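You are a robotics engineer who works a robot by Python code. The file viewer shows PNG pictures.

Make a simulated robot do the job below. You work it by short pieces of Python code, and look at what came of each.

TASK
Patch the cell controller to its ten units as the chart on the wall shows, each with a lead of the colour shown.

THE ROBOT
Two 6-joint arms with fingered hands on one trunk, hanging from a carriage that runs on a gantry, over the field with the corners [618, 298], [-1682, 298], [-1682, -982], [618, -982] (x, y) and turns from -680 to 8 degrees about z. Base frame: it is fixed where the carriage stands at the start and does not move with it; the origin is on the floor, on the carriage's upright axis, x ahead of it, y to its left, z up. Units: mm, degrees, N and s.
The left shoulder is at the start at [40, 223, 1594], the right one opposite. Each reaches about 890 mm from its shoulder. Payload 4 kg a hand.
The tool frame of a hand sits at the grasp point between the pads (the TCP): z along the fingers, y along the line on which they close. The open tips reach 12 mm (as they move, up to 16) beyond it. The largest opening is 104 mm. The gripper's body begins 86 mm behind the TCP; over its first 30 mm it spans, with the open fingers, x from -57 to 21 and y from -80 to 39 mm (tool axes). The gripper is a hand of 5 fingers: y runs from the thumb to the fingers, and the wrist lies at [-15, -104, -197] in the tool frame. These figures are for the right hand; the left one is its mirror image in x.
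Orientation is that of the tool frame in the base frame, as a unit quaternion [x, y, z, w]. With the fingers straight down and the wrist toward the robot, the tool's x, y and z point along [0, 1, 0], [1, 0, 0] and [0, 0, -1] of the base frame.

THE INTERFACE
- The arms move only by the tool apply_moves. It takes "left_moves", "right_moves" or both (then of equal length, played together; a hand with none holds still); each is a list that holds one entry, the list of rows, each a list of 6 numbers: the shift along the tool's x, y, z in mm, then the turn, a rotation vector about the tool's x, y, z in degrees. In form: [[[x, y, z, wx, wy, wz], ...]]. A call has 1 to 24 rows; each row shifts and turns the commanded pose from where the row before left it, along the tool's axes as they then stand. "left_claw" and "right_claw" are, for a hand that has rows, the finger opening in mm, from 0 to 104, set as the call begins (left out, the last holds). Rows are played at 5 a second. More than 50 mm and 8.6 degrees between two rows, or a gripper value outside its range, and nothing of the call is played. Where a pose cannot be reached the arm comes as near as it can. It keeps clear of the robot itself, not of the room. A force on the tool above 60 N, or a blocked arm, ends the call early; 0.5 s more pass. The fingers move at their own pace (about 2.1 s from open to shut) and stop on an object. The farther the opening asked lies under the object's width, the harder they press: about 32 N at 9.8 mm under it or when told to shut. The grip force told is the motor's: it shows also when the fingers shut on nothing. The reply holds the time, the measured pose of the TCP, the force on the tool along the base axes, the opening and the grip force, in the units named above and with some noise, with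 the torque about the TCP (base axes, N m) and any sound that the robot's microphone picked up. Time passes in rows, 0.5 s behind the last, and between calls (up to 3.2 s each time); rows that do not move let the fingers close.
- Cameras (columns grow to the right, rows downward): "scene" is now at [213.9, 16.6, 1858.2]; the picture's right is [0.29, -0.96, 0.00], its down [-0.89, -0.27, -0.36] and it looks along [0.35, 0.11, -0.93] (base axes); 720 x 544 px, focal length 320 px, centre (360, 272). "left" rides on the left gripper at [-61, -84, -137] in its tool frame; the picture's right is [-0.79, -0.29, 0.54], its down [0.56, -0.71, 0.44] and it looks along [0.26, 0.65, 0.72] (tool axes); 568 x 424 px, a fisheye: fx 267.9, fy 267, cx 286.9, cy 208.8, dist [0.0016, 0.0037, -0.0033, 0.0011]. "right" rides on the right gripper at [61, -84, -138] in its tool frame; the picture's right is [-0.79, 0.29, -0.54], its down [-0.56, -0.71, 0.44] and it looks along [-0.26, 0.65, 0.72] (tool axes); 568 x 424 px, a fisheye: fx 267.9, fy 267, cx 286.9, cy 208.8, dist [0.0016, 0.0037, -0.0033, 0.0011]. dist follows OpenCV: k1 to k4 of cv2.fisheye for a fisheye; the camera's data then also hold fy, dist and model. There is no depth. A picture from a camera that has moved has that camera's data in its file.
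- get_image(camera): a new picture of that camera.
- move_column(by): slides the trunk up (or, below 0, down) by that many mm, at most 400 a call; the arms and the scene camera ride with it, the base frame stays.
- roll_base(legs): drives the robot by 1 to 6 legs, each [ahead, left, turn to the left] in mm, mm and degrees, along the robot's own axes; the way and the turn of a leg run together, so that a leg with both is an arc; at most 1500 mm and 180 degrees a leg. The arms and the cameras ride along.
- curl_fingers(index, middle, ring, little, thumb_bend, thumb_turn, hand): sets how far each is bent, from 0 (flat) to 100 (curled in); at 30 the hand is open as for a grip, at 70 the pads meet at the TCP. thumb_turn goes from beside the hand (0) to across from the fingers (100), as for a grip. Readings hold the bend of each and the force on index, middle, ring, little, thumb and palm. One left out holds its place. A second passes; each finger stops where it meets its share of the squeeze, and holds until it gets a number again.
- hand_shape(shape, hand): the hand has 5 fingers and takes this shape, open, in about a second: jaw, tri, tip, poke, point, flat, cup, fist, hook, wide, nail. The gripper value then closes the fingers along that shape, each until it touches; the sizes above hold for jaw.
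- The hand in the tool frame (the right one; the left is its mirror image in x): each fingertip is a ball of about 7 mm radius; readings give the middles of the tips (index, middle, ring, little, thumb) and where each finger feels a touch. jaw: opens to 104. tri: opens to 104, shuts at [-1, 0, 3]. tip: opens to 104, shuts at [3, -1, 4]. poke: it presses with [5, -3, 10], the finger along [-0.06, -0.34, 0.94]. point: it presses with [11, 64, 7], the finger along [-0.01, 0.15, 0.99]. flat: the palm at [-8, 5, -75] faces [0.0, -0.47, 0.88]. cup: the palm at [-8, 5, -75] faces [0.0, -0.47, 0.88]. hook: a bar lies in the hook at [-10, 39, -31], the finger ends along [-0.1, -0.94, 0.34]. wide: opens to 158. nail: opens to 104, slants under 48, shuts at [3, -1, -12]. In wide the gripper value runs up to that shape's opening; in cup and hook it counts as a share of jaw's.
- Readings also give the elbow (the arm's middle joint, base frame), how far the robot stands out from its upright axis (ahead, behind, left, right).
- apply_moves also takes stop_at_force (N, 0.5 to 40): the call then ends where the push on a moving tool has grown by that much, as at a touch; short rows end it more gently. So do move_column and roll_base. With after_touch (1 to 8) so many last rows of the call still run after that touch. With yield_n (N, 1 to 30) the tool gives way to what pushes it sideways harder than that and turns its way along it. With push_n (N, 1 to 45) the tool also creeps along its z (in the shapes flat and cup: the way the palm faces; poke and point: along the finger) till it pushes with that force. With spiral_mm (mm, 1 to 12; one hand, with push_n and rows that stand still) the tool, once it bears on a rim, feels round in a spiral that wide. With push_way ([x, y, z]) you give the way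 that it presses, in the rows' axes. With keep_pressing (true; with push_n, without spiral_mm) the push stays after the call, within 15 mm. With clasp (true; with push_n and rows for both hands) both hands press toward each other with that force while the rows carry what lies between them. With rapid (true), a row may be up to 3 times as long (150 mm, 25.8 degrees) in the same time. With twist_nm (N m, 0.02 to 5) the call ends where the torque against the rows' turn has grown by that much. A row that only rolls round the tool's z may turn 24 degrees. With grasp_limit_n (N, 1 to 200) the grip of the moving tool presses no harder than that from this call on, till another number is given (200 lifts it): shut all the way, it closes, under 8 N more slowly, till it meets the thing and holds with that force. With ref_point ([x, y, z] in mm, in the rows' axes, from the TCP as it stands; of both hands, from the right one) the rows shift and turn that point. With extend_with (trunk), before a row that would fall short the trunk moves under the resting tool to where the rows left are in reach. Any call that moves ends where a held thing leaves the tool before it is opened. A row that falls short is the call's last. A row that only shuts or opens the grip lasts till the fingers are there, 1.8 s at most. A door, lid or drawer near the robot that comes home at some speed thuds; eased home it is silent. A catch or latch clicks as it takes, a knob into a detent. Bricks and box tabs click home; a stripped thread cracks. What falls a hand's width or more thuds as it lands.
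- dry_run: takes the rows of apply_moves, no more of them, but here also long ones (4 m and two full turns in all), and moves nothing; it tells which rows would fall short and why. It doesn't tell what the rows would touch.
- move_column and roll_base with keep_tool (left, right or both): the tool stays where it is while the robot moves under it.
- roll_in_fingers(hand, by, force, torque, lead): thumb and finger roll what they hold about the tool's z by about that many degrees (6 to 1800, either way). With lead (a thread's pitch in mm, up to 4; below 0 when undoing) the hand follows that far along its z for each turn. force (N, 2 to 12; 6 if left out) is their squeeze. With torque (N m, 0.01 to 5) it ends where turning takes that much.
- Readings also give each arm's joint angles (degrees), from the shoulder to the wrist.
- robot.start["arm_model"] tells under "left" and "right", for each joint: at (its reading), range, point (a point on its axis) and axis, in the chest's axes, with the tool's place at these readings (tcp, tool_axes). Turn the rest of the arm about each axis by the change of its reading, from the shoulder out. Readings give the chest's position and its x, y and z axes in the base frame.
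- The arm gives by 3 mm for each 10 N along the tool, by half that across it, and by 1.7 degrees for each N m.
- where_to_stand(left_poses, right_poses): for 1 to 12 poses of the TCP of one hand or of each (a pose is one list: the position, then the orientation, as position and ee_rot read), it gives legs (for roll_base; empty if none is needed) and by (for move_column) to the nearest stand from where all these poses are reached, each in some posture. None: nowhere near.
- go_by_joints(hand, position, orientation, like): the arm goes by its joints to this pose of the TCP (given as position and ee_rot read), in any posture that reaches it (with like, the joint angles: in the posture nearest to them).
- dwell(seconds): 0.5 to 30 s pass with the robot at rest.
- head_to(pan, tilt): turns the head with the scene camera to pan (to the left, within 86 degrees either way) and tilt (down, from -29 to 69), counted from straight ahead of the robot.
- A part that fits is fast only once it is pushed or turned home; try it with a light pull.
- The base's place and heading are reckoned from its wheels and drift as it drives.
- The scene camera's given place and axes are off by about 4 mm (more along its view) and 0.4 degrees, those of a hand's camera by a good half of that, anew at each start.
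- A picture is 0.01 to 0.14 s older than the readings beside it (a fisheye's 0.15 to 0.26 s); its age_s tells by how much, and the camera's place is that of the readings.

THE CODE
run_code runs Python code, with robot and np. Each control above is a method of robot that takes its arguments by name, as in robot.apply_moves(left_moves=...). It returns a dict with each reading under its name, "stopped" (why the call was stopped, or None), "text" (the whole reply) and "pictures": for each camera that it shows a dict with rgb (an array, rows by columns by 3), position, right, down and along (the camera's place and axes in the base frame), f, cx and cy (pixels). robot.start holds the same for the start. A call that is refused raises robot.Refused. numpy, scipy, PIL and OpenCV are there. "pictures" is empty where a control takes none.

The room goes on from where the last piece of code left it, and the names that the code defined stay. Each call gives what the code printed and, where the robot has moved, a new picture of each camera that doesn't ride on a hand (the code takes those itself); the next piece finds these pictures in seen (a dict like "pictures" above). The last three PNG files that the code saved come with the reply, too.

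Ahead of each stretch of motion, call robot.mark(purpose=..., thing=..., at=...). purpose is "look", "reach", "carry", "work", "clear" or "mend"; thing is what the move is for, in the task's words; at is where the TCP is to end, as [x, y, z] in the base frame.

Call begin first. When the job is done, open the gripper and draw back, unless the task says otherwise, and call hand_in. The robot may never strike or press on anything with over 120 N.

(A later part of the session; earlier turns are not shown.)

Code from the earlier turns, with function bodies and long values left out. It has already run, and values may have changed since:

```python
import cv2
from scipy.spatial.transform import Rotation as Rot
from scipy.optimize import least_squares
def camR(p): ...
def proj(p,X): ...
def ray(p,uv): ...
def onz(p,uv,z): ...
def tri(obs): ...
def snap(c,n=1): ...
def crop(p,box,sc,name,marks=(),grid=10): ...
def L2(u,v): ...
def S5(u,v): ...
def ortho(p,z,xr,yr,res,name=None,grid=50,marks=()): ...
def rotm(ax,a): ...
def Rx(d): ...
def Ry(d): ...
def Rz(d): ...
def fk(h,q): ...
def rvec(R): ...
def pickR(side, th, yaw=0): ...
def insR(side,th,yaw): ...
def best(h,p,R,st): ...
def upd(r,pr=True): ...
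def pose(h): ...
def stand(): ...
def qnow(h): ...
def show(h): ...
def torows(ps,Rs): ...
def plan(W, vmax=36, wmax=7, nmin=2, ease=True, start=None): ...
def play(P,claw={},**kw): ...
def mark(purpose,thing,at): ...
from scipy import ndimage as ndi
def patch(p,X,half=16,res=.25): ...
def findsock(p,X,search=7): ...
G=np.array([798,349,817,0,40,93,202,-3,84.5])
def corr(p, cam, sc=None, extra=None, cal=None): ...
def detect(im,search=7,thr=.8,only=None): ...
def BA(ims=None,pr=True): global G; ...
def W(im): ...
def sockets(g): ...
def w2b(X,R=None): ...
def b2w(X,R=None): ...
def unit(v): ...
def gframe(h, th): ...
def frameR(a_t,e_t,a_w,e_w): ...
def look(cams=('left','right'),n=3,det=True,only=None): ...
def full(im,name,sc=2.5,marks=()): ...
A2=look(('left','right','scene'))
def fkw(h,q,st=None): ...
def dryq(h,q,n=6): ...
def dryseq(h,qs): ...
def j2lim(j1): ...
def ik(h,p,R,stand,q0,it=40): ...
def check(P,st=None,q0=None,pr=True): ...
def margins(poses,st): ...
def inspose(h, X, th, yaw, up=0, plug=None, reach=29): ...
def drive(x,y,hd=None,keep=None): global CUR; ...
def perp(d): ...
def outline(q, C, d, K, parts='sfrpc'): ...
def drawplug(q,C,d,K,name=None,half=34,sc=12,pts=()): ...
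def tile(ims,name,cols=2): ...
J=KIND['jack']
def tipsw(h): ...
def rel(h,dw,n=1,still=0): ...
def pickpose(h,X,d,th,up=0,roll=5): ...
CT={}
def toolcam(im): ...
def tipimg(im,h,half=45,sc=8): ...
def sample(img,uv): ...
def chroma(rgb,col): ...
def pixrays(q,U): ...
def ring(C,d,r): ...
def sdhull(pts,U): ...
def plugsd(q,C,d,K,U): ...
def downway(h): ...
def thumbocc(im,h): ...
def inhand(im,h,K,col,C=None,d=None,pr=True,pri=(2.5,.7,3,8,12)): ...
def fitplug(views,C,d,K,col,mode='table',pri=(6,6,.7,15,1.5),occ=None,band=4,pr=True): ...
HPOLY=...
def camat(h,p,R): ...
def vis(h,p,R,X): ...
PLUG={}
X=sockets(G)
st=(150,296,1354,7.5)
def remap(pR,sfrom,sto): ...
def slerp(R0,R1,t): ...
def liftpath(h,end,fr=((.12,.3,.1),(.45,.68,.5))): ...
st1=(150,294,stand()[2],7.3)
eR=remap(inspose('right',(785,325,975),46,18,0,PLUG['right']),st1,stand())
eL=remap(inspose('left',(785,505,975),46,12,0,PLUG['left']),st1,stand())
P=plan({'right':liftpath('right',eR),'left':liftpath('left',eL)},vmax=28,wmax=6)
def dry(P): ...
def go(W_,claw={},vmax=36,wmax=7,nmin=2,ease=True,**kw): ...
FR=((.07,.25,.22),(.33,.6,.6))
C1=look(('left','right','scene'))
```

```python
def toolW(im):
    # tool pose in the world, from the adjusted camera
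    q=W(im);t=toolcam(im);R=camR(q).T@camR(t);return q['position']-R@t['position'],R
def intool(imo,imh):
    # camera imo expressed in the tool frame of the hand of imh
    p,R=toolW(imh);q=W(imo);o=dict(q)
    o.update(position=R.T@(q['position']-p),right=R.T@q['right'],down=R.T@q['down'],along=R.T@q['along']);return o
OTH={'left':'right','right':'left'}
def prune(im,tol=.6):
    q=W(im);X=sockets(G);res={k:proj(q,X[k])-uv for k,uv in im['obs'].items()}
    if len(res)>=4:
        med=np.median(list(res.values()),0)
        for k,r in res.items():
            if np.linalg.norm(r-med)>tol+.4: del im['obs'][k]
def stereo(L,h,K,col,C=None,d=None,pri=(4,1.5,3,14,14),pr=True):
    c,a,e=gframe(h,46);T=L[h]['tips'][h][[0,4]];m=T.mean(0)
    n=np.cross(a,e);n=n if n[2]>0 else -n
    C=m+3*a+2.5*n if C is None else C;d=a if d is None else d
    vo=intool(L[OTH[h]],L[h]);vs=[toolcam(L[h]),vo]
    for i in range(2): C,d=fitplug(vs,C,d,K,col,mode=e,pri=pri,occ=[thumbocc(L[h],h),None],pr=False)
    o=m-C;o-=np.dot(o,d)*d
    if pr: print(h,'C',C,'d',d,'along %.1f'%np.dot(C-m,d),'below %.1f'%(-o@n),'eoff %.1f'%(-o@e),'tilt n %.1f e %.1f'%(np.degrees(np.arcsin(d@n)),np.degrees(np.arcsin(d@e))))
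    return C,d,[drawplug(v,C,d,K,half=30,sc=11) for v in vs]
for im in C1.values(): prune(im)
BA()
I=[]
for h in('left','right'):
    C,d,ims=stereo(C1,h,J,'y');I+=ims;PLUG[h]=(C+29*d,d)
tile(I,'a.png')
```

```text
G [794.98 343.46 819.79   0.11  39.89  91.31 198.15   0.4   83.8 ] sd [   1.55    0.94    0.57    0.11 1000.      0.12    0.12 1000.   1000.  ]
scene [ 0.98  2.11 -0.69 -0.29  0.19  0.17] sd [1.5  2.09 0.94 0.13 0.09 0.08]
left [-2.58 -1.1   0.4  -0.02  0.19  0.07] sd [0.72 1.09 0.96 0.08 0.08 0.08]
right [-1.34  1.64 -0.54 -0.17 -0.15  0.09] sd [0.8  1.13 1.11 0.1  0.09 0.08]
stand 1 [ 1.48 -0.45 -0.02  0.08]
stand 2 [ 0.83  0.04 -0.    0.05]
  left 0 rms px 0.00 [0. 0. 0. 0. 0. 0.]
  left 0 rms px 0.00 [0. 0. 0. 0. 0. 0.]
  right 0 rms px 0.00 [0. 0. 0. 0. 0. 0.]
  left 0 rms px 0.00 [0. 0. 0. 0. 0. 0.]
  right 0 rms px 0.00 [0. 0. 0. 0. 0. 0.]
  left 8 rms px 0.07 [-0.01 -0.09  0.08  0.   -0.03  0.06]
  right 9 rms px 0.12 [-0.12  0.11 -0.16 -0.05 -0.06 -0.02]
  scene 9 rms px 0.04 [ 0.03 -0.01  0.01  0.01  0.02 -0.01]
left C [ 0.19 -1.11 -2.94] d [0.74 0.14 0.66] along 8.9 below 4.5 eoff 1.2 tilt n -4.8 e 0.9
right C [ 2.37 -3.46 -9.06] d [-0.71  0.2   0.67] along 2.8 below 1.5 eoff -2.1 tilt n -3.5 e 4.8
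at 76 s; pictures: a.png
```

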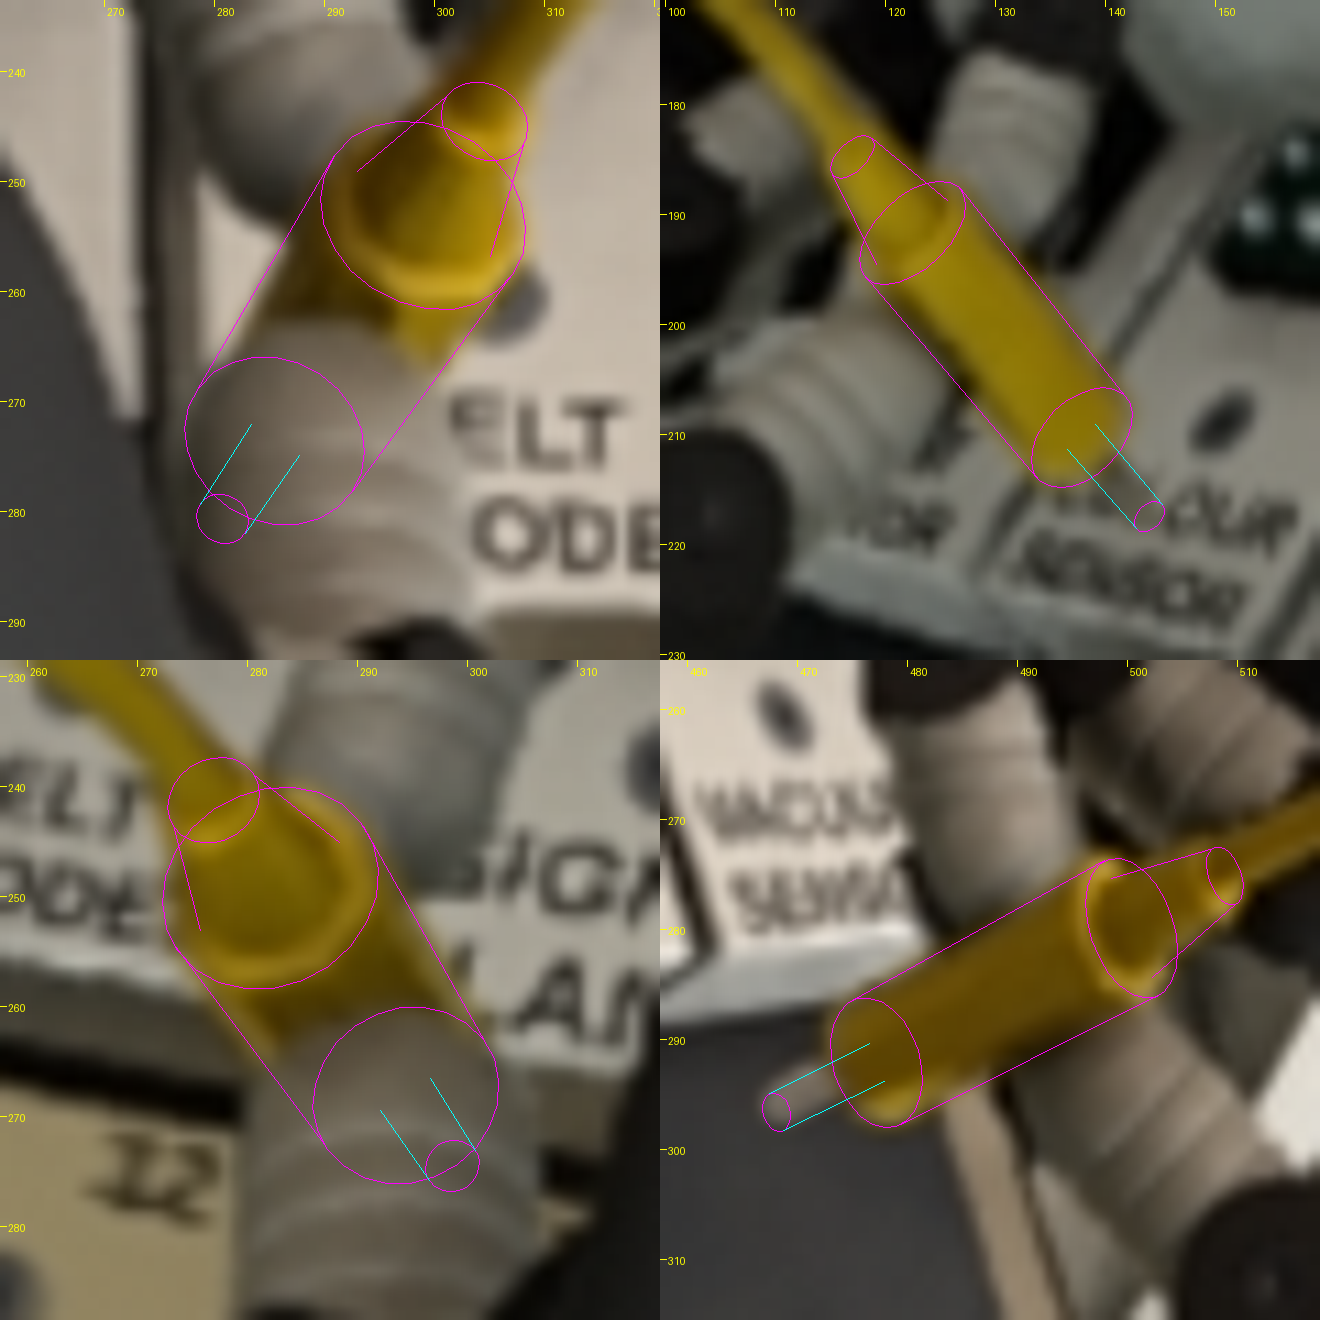

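```python
X=sockets(G)
eR=remap(inspose('right',(790,335,885),46,18,0,PLUG['right']),st1,stand())
eL=remap(inspose('left',(790,470,895),46,3,0,PLUG['left']),st1,stand())
go({'right':[eR],'left':[eL]},vmax=28,wmax=6)
drive(st1[0],st1[1],st1[3])
show('left');show('right')
C2=look(('left','right','scene'),det=False)
for im in C2.values(): detect(im,9,.85);prune(im)
BA()
I=[]
for h in('left','right'):
    C,d,ims=stereo(C2,h,J,'y',PLUG[h][0]-29*PLUG[h][1],PLUG[h][1]);I+=ims;PLUG[h]=(C+29*d,d)
tile(I,'a.png');full(C2['left'],'b.png',2);full(C2['right'],'c.png',2)
```

```text
chk right rows 6 err 0.0 margin 3.5 dq 5 minq6 64 [ 33.44  -8.98  61.97  30.71 -64.39  15.84]
 chk left rows 6 err 0.0 margin 9.7 dq 4 minq6 62 [ 31.07  -3.6   67.87  34.87 -61.75  18.78]
t 78.0 stopped None left joints allow a turn about the tool's z of: [50.0, -80.0] | right joints allow a turn about the tool's z of: [70.0, -40.0]
t 80.2 stopped None 
stand [ 151.6  291.4 1354.3    7.2]
left p [790.8, 467.3, 923.2] F [0.9, 0.8, -0.2] w 4.5 gf 4.9 ff [5.2, 0.0, 0.0, 0.0, 4.8, 0.1] q [ 30.5  -3.5  68.9  34.8 -62.2  18.9]
right p [793.4, 337.7, 903.7] F [0.2, 0.6, 0.2] w 7.0 gf 5.5 ff [4.8, 0.1, 0.0, 0.0, 5.0, 0.0] q [ 33.3  -8.9  61.6  30.9 -63.6  15.4]
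G [794.59 343.19 820.29   0.12  39.89  91.26 198.15   0.4   83.8 ] sd [   1.49    0.86    0.45    0.1  1000.      0.11    0.11 1000.   1000.  ]
scene [ 1.33  2.16 -1.26 -0.31  0.19  0.17] sd [1.27 2.04 0.87 0.12 0.08 0.07]
left [-2.64 -1.3  -0.32 -0.04  0.18  0.06] sd [0.65 1.05 0.9  0.08 0.07 0.07]
right [-0.68  1.89 -0.68 -0.16 -0.16  0.09] sd [0.73 1.09 1.09 0.09 0.09 0.08]
stand 1 [ 1.4  -0.33 -0.02  0.07]
stand 2 [ 0.83 -0.01  0.    0.05]
stand 3 [ 0.84  0.47 -0.    0.07]
  left 0 rms px 0.00 [0. 0. 0. 0. 0. 0.]
  right 0 rms px 0.00 [0. 0. 0. 0. 0. 0.]
  left 8 rms px 0.08 [ 0.19 -0.06  0.23 -0.   -0.01  0.06]
  right 9 rms px 0.12 [-0.33  0.06 -0.21 -0.05 -0.12 -0.  ]
  scene 9 rms px 0.03 [ 0.02 -0.01  0.01  0.01  0.01 -0.01]
  left 7 rms px 0.10 [-0.24 -0.07 -0.28  0.   -0.03 -0.03]
  right 2 rms px 0.06 [ 0.32  0.06  0.05 -0.01  0.07  0.  ]
  scene 14 rms px 0.10 [ 0.03  0.03  0.05 -0.01  0.01  0.01]
left C [-0.63 -2.33 -4.  ] d [0.72 0.15 0.68] along 7.5 below 4.2 eoff 0.1 tilt n -3.2 e 1.4
right C [  2.49  -3.87 -10.76] d [-0.75  0.18  0.63] along 1.5 below 0.4 eoff -2.3 tilt n -6.9 e 3.1
at 81 s; pictures: scene, a.png, b.png, c.png
```

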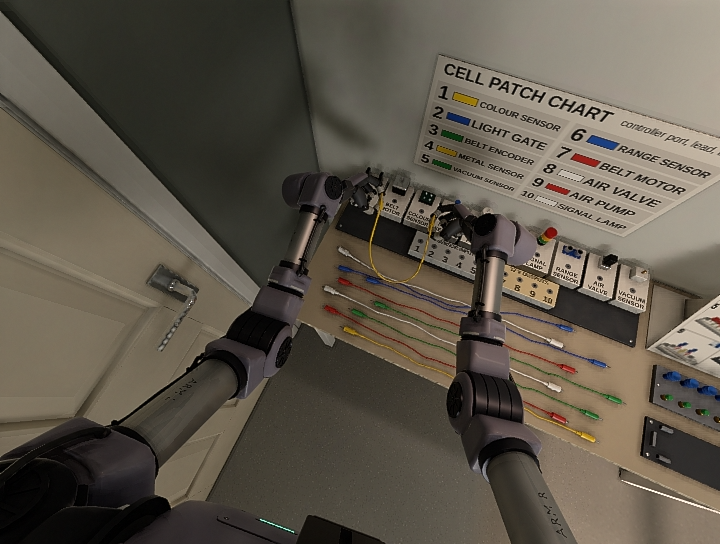

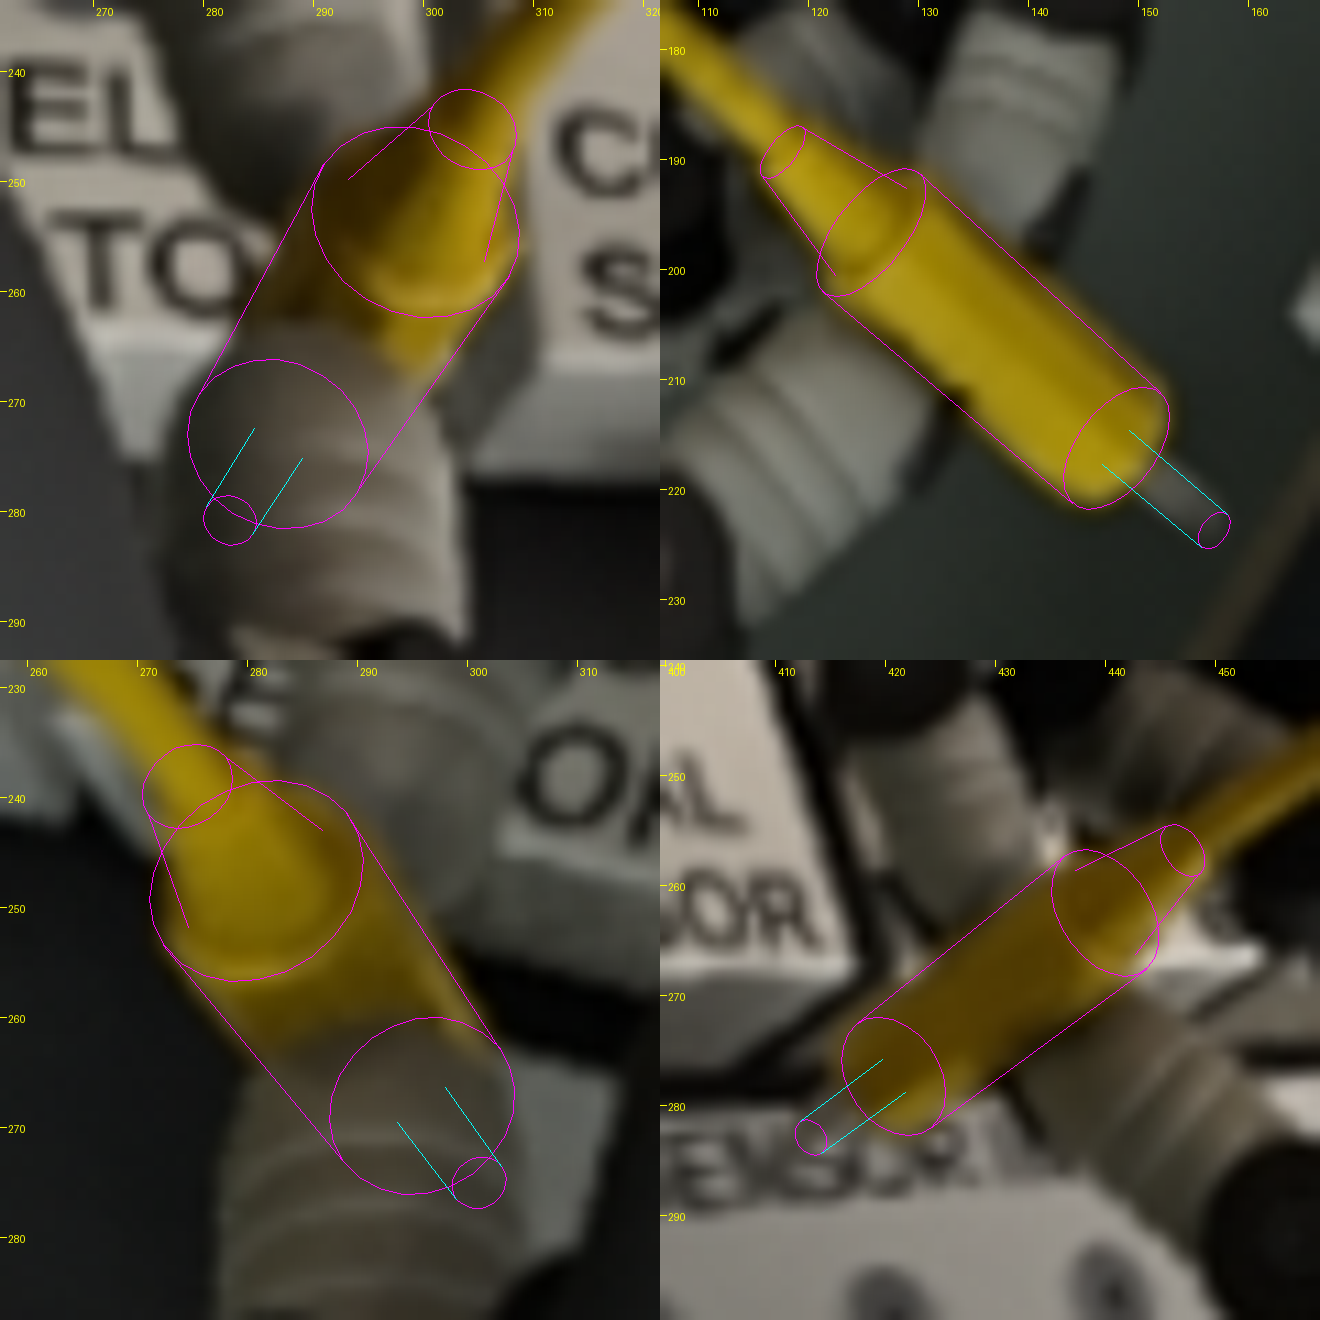

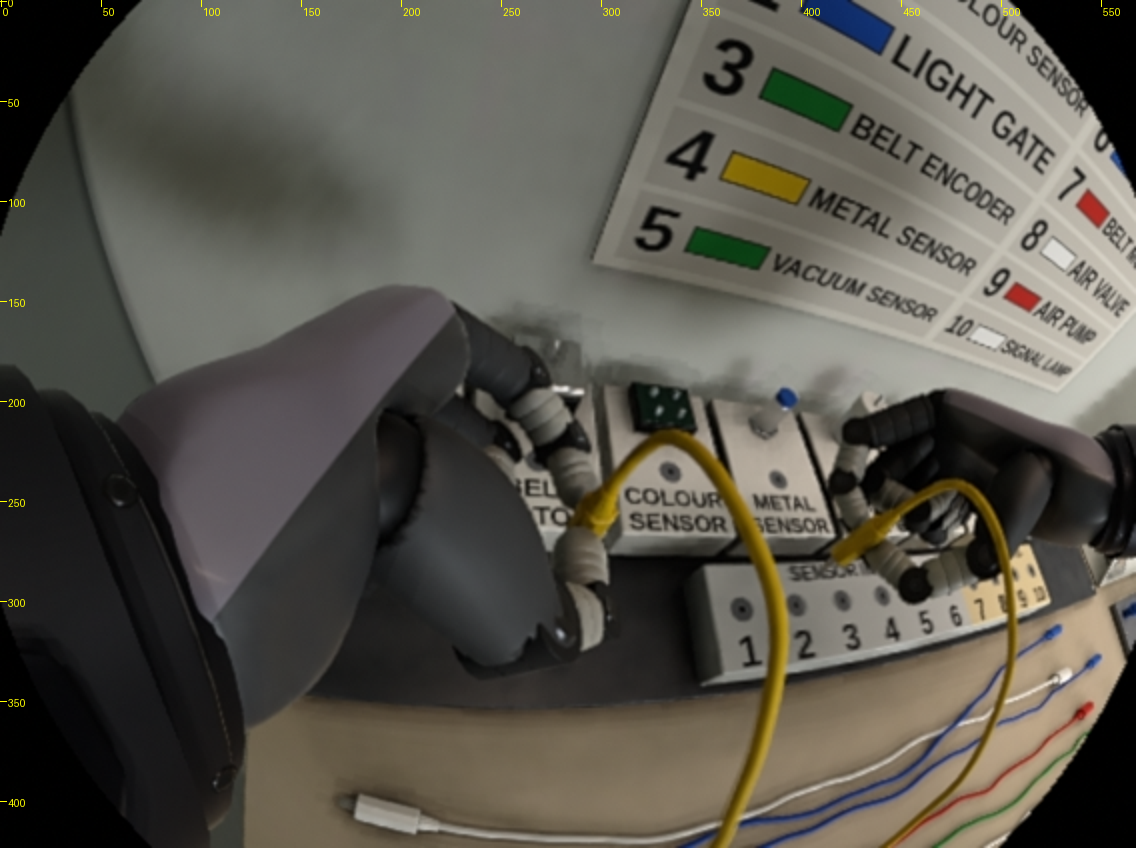

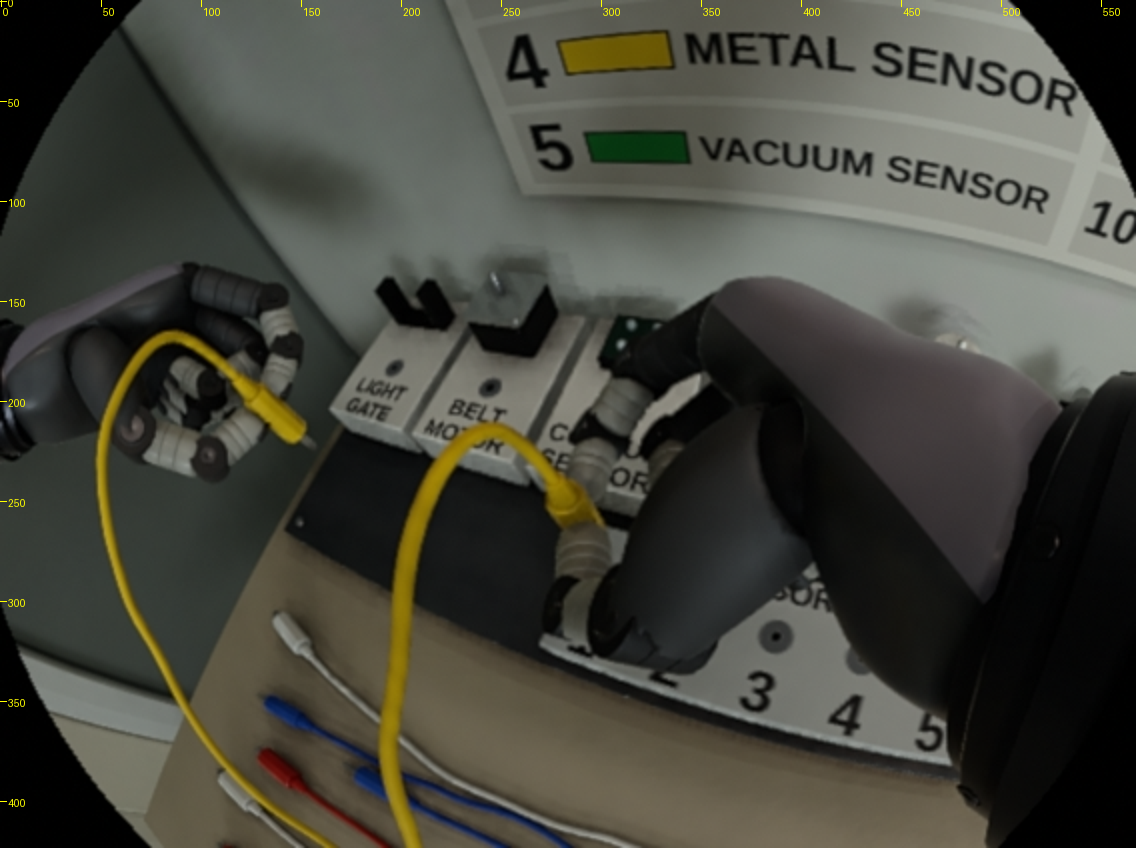

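```python
X=sockets(G)
def measure(L,h,K,col,k,name='a.png',upd_other=False):
    C,d,ims=stereo(L,h,K,col,PLUG[h][0]-(15+K['Lp'])*PLUG[h][1],PLUG[h][1]);PLUG[h]=(C+(15+K['Lp'])*d,d)
    p,R=toolW(L[h]);tip=p+R@PLUG[h][0];dw=R@d;Xs=sockets(G)[k]
    print('tip-socket',tip-Xs,'lean deg',np.degrees(dw[:2]),'| tool cam-vs-read',p-b2w(L[h]['tool'][h][0]))
    q=W(L[OTH[h]]);Cw=p+R@C
    I=drawplug(q,Cw,dw,K,half=38,sc=11,pts=[proj(q,Xs),proj(q,[tip[0],tip[1],Xs[2]])]+list(proj(q,ring(Xs,np.array([0,0,1.]),6))))
    tile([ims[0],I],name)
    return tip-Xs,dw
tg=inspose('right',X[0],46,15,7,PLUG['right'])
mark('carry','yellow lead',tg[0])
go({'right':[inspose('right',X[0],46,15,25,PLUG['right']),tg],'left':[inspose('left',(788,462,880),46,2,0,PLUG['left']),inspose('left',(785,455,868),46,0,0,PLUG['left'])]},vmax=16,wmax=4)
show('left');show('right')
C3=look()
for im in C3.values(): prune(im)
BA(pr=False);print([(len(im['obs']),im['e']) for im in C3.values()])
off,dw=measure(C3,'right',J,'y',0)
full(C3['left'],'b.png',2)
```

```text
chk right rows 6 err 0.0 margin 7.0 dq 4 minq6 50 [ 36.05  -8.29  45.61  39.42 -49.98   7.9 ]
 chk left rows 6 err 0.0 margin 11.1 dq 2 minq6 60 [ 31.8   -4.44  62.4   35.45 -59.89  13.52]
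t 82.4 stopped None left joints allow a turn about the tool's z of: [40.0, -80.0] | right joints allow a turn about the tool's z of: [60.0, -20.0]
left p [786.8, 453.2, 894.1] F [-0.5, -0.5, -0.3] w 4.5 gf 5.5 ff [5.2, 0.0, 0.1, 0.1, 4.9, 0.1] q [ 31.6  -4.7  62.7  35.1 -59.7  13.8]
right p [795.0, 347.4, 845.4] F [-1.0, -0.6, -0.1] w 7.0 gf 5.7 ff [4.8, 0.1, 0.0, 0.1, 5.1, 0.0] q [ 35.7  -8.   45.9  39.6 -50.2   7.8]
[(1, array([ 0.09, -0.03, -0.1 ,  0.01,  0.06, -0.01])), (2, array([-0.1 , -0.12, -0.02,  0.03, -0.02,  0.02]))]
right C [ 2.48 -3.36 -7.57] d [-0.66  0.17  0.73] along 4.0 below 2.3 eoff -1.9 tilt n 1.0 e 3.5
tip-socket [-0.09  5.45  3.24] lean deg [-1.79  7.62] | tool cam-vs-read [ 1.25  1.28 -0.56]
at 82 s; pictures: scene, a.png, b.png
```

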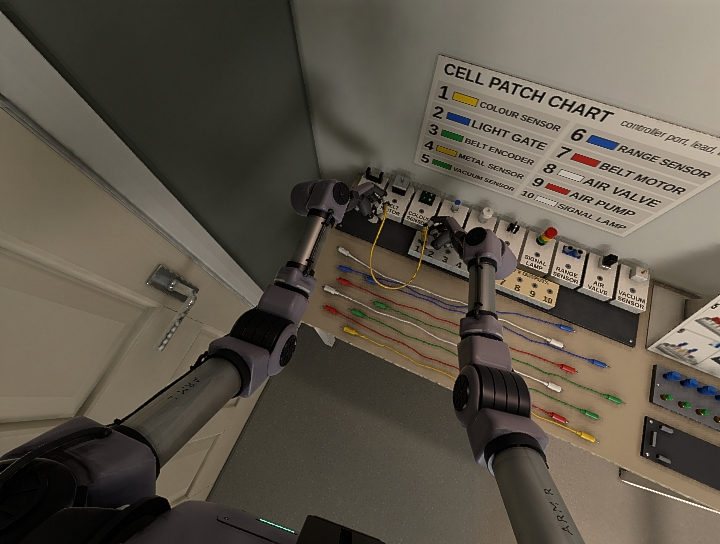

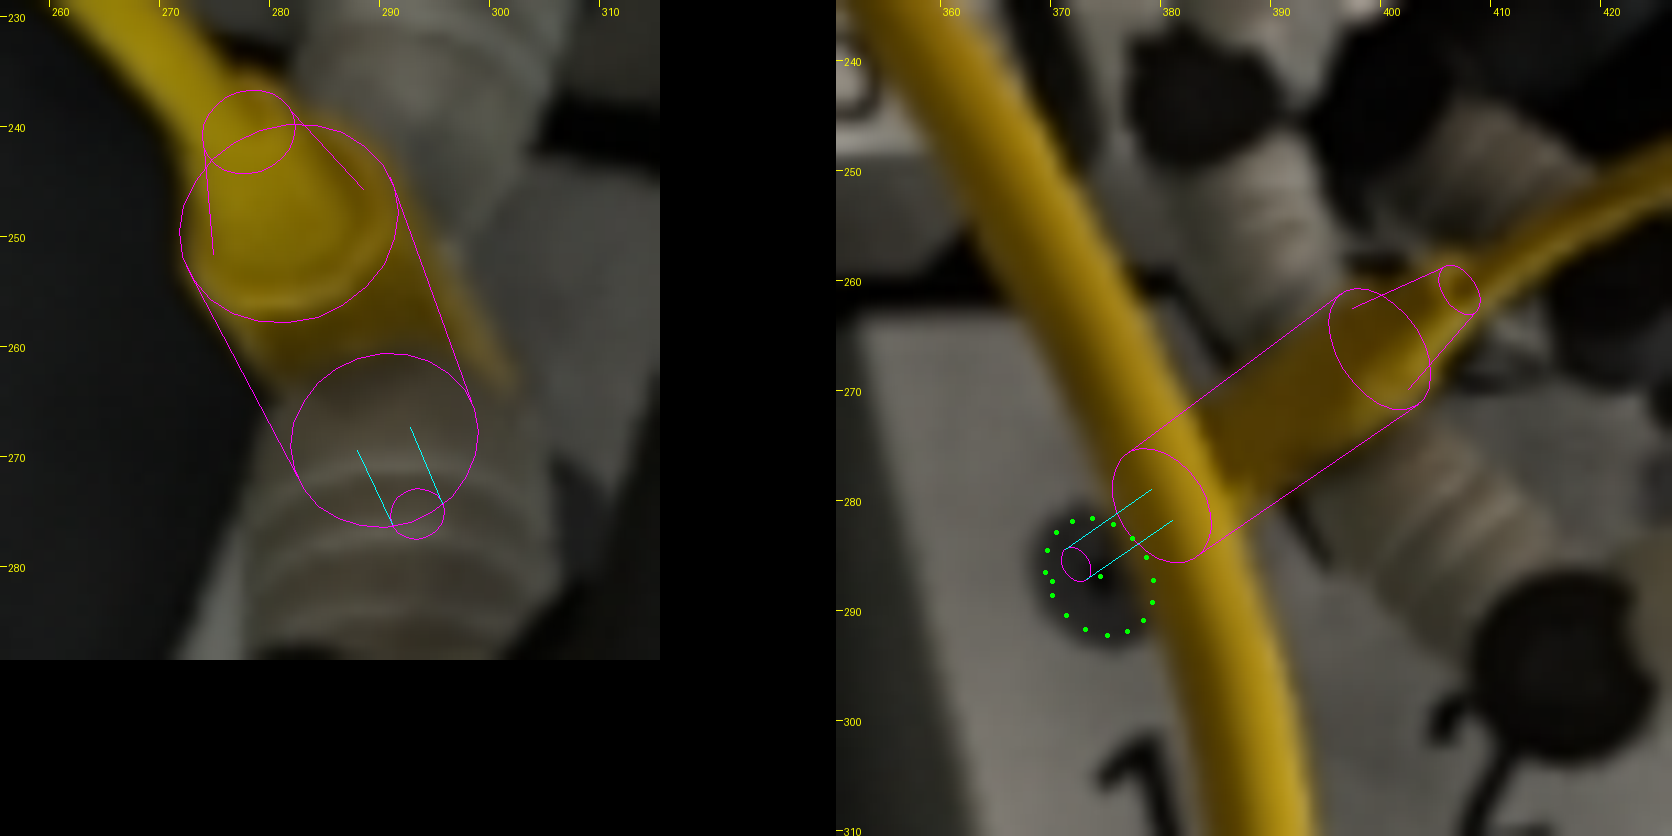

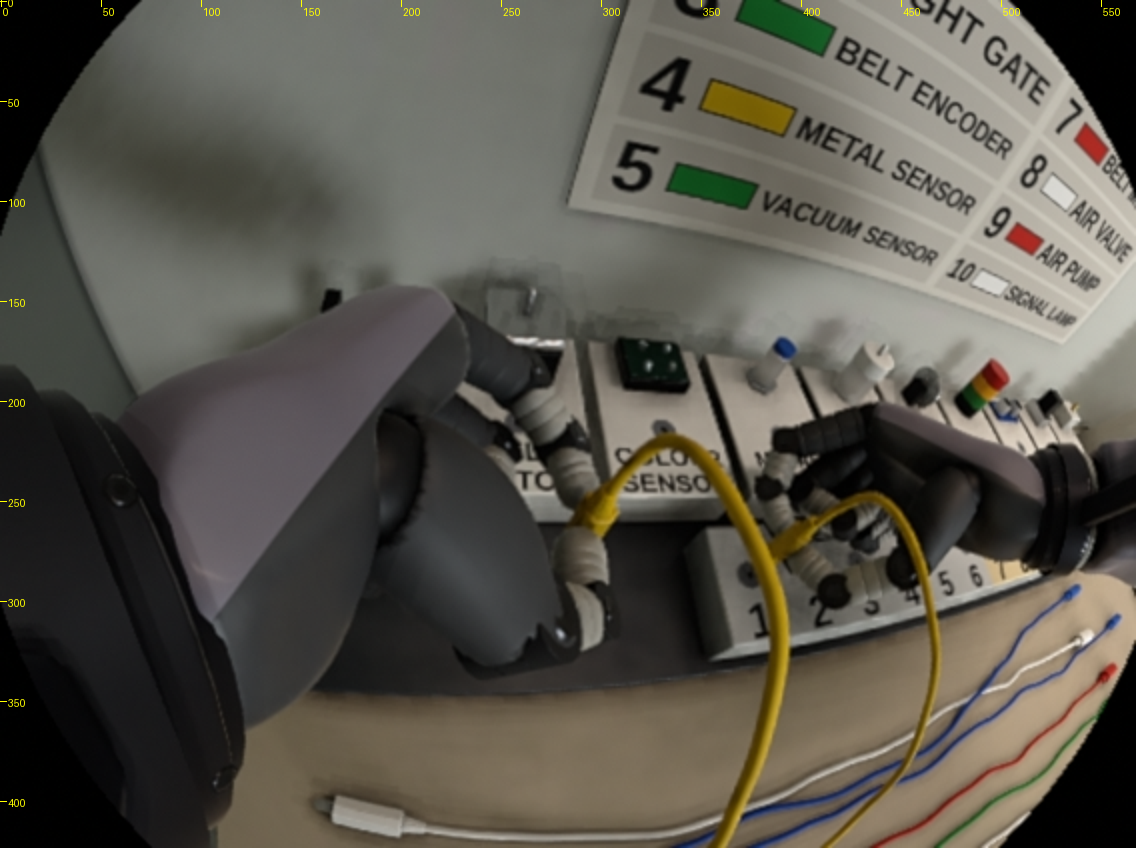

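```python
d=unit([-0.745,0.18,0.635]);PLUG['right']=(np.array([2.49,-3.87,-10.6])+29*d,d)
mark('look','port 1',inspose('left',(785,492,866),46,0,0,PLUG['left'])[0])
go({'left':[inspose('left',(785,492,866),46,0,0,PLUG['left'])]},vmax=16,wmax=4)
C4=look()
for im in C4.values(): prune(im)
BA(pr=False);print([(len(im['obs']),im['e']) for im in C4.values()])
off,dw=measure(C4,'right',J,'y',0)
full(C4['right'],'b.png',2)
```

```text
chk left rows 5 err 0.0 margin 11.7 dq 2 minq6 60 [ 33.05  -0.29  60.37  40.26 -60.46  11.21]
t 83.8 stopped None left joints allow a turn about the tool's z of: [30.0, -70.0]
[(2, array([ 0.26, -0.19,  0.11,  0.04,  0.05, -0.  ])), (2, array([-0.11,  0.09, -0.04, -0.02, -0.03, -0.02]))]
right C [ 3.22 -3.83 -9.96] d [-0.73  0.18  0.66] along 1.5 below 1.5 eoff -2.2 tilt n -4.6 e 3.2
tip-socket [0.25 1.24 5.24] lean deg [-0.7   2.09] | tool cam-vs-read [ 1.32  1.04 -0.52]
at 84 s; pictures: scene, a.png, b.png
```

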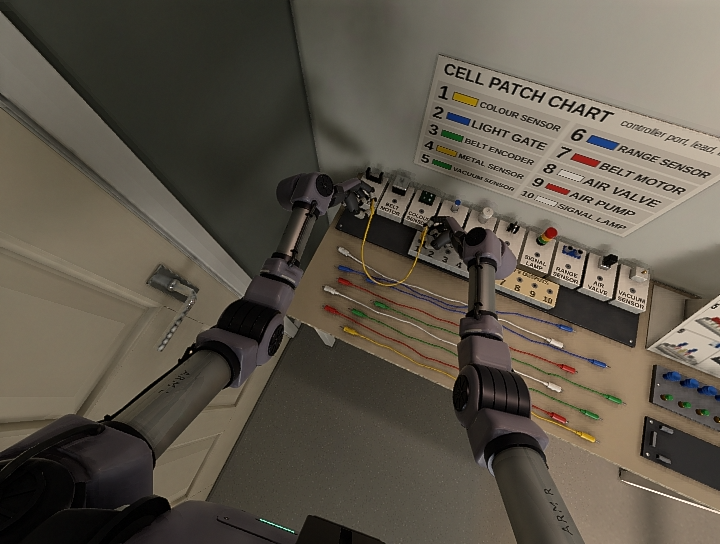

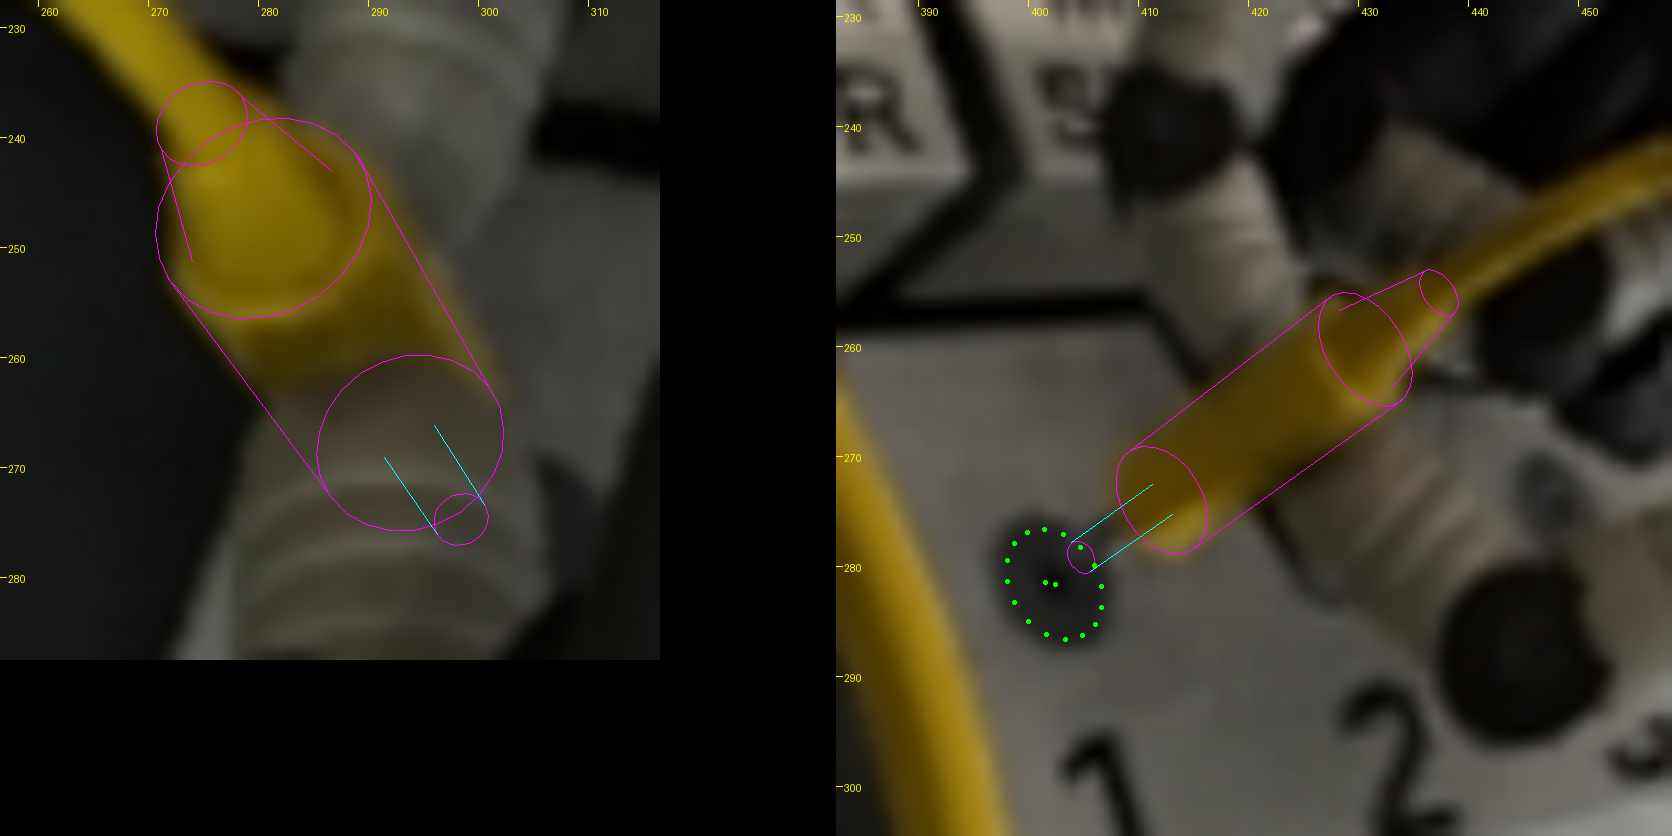

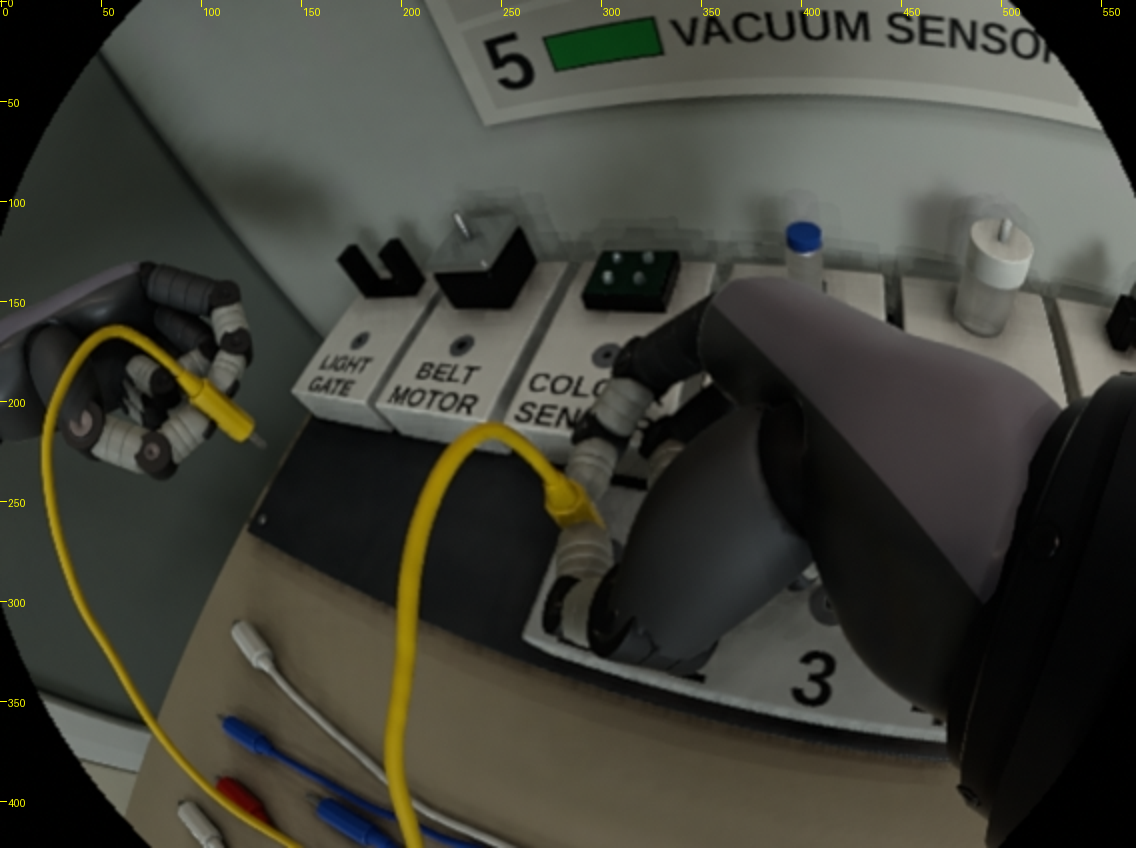

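```python
def lin(rgb,col):
    a=rgb.astype(np.float32);R,Gc,B=a[...,0],a[...,1],a[...,2]
    return {'y':(R+Gc)/2-B,'b':B-(R+Gc)/2,'g':Gc-(R+B)/2,'r':R-(Gc+B)/2,'w':(R+Gc+B)/3}[col].astype(np.float32)
AN2=np.linspace(0,2*np.pi,32,endpoint=False)
def silh(q,C,d,K):
    # samples as (a, r, angle) on the model, with image normals
    h=K['L']/2;v=unit(C-q['position']);s=unit(np.cross(d,v));t=np.cross(s,d);S=[]
    rc=lambda a:K['rr']+(2.6-K['rr'])*a/K['Lr']
    for sg in(1,-1):
        for a in np.linspace(-h+1.5,h-1.5,12): S.append((a,K['rb']*sg,0.,0.,sg,0.))
        for a in np.linspace(2,K['Lr']-1,4): S.append((-h-a,rc(a)*sg,0.,0.,sg,0.))
    aw=np.sign(v@d)
    for ph in np.radians([-62,-45,-28,-10,10,28,45,62]):
        S.append((h,K['rb']*np.sin(ph),-aw*K['rb']*np.cos(ph),1.,0.,ph))
        S.append((-h,K['rb']*np.sin(ph),aw*K['rb']*np.cos(ph),-1.,0.,ph))
    return np.array(S)
def silhpts(q,C,d,S):
    v=unit(C-q['position']);s=unit(np.cross(d,v));t=np.cross(s,d)
    return C+S[:,:1]*d+S[:,1:2]*s+S[:,2:3]*t,s,t
def silhnorm(q,C,d,S,K):
    P,s,t=silhpts(q,C,d,S);U=proj(q,P);N=[];c=proj(q,C);v=unit(C-q['position']);aw=np.sign(v@d)
    for p,u,r in zip(P,U,S):
        if r[3]==0: tg=proj(q,p+d)-u;ref=proj(q,p+r[4]*s)-u
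        else:
            ph=r[5];tg=proj(q,p+np.cos(ph)*s+r[3]*aw*np.sin(ph)*t)-u;ref=u-c
        n=unit([tg[1],-tg[0]]);N.append(n if n@ref>0 else -n)
    return U,np.array(N)
def edgefit(views,C,d,K,col,e,occ,pri=(3,1.5,3,10,10),prior=None,iters=3,extra=None):
    C0=np.array(C,float);d0=unit(d);u=unit(e-np.dot(e,d0)*d0);w=np.cross(d0,u);Bm=np.c_[d0,u,w]
    par=lambda x:(C0+Bm@x[:3],unit(d0+np.radians(x[3])*u+np.radians(x[4])*w))
    x=np.zeros(5);Ls=[lin(q['rgb'],col) for q in views];ts=np.arange(-3.5,3.51,.25)
    for it in range(iters):
        Cc,dc=par(x);D=[]
        for q,Li,oc in zip(views,Ls,occ):
            S=silh(q,Cc,dc,K);U,N=silhnorm(q,Cc,dc,S,K);sd,k=plugsd(q,Cc,dc,K,U)
            ok=(sd>-.5)&(k>1.2)
            if oc is not None: ok&=~oc(U)
            if col=='w':
                h=K['L']/2;ok&=sdhull(proj(q,np.r_[ring(Cc+h*dc,dc,K['rp']),ring(Cc+(h+K['Lp'])*dc,dc,K['rp'])]),U)>.8
            E=[];Wt=[]
            for i in range(len(S)):
                o=0;wt=0
                if ok[i]:
                    if col=='w':
                        pr=sample(q['rgb'].astype(np.float32),U[i]+ts[:,None]*N[i]);g=np.linalg.norm(np.gradient(pr,.25,axis=0),axis=1)/1.7
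                    else:
                        pr=sample(Li,U[i]+ts[:,None]*N[i])[:,0];g=-np.gradient(pr,.25)
                    g=ndi.gaussian_filter1d(g,1.5);j=np.argmax(g*np.exp(-.5*(ts/2.2)**2))
                    while 0<j<len(ts)-1 and (g[j+1]>g[j] or g[j-1]>g[j]): j+=1 if g[j+1]>g[j] else -1
                    if 1<j<len(ts)-2 and g[j]>3.5:
                        o=ts[j]+.25*.5*(g[j-1]-g[j+1])/(g[j-1]-2*g[j]+g[j+1]-1e-9);wt=min(1,g[j]/10)
                E.append(U[i]+o*N[i]);Wt.append(wt)
            Wt=np.array(Wt);m=Wt>0;D.append((q,S[m],np.array(E)[m],N[m],Wt[m]))
        def f(x):
            Cc,dc=par(x);r=[x/np.array(pri)]
            for q,S,E,N,Wt in D:
                a=((proj(q,silhpts(q,Cc,dc,S)[0])-E)*N).sum(1)/.45;r.append(Wt*a/(1+(a/1.5)**2)**.35)
            if extra: r.append(extra(Cc,dc))
            return np.concatenate(r)
        sol=least_squares(f,x,x_scale=np.array([1,1,1,3,3]));x=sol.x
    Cv=np.linalg.inv(sol.jac.T@sol.jac);Lt=15+K['Lp'];A=np.array([[0,1,0,np.radians(Lt),0],[0,0,1,0,np.radians(Lt)]])
    return (*par(x),[dd[2] for dd in D],np.sqrt(np.diag(A@Cv@A.T)),np.sqrt(np.mean(sol.fun**2)))
def cableocc(L,h):
    return None
def stereo(L,h,K,col,C=None,d=None,pri=(4,1.5,3,14,14),pr=True,coarse=True):
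    c,a,e=gframe(h,46);T=L[h]['tips'][h][[0,4]];m=T.mean(0)
    n=np.cross(a,e);n=n if n[2]>0 else -n
    C=m+4*a+2.5*n if C is None else C;d=a if d is None else d
    vo=intool(L[OTH[h]],L[h]);vs=[toolcam(L[h]),vo];oc=[thumbocc(L[h],h),None]
    if coarse: C,d=fitplug(vs,C,d,K,col,mode=e,pri=pri,occ=oc,pr=False)
    C,d,E,sd,rms=edgefit(vs,C,d,K,col,e,oc)
    o=m-C;o-=np.dot(o,d)*d
    if pr: print(h,'C',C,'d',d,'along %.1f'%np.dot(C-m,d),'below %.1f'%(-o@n),'eoff %.1f'%(-o@e),'tilt n %.1f e %.1f'%(np.degrees(np.arcsin(d@n)),np.degrees(np.arcsin(d@e))),'sd',sd,'rms %.2f'%rms,[len(x) for x in E])
    return C,d,[drawplug(v,C,d,K,half=30,sc=11,pts=p) for v,p in zip(vs,E)]
for L in(C1,C2):
    for h in('left','right'): stereo(L,h,J,'y')
off,dw=measure(C4,'right',J,'y',0)
C,d,I=stereo(C4,'right',J,'y');C,d,I2=stereo(C4,'left',J,'y');tile(I+I2,'b.png')
```

```text
left C [-0.08 -1.07 -3.55] d [0.75 0.15 0.65] along 8.3 below 4.3 eoff 1.3 tilt n -5.5 e 1.1 sd [0.36 0.53] rms 0.93 [20, 41]
right C [ 1.81 -3.31 -9.28] d [-0.74  0.2   0.64] along 3.0 below 1.0 eoff -2.0 tilt n -5.8 e 4.4 sd [0.25 0.41] rms 0.79 [20, 42]
left C [-0.37 -1.89 -4.21] d [0.74 0.15 0.66] along 7.5 below 4.0 eoff 0.5 tilt n -5.1 e 1.6 sd [0.24 0.49] rms 0.73 [19, 44]
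right C [  1.96  -3.31 -10.17] d [-0.75  0.2   0.63] along 2.4 below 0.5 eoff -2.0 tilt n -7.0 e 3.8 sd [0.24 0.3 ] rms 0.72 [23, 42]
right C [ 2.19 -3.27 -9.58] d [-0.73  0.19  0.65] along 2.6 below 1.0 eoff -1.9 tilt n -5.1 e 4.0 sd [0.28 0.35] rms 0.58 [22, 40]
tip-socket [1.1  0.79 4.12] lean deg [0.18 1.85] | tool cam-vs-read [ 1.32  1.04 -0.52]
right C [ 2.21 -3.28 -9.58] d [-0.73  0.19  0.66] along 2.6 below 1.0 eoff -1.9 tilt n -5.1 e 4.0 sd [0.28 0.35] rms 0.59 [22, 40]
left C [-0.8  -2.06 -4.69] d [0.75 0.15 0.65] along 6.8 below 4.0 eoff 0.4 tilt n -5.7 e 1.5 sd [0.23 0.51] rms 0.74 [20, 44]
at 84 s; pictures: a.png, b.png
```

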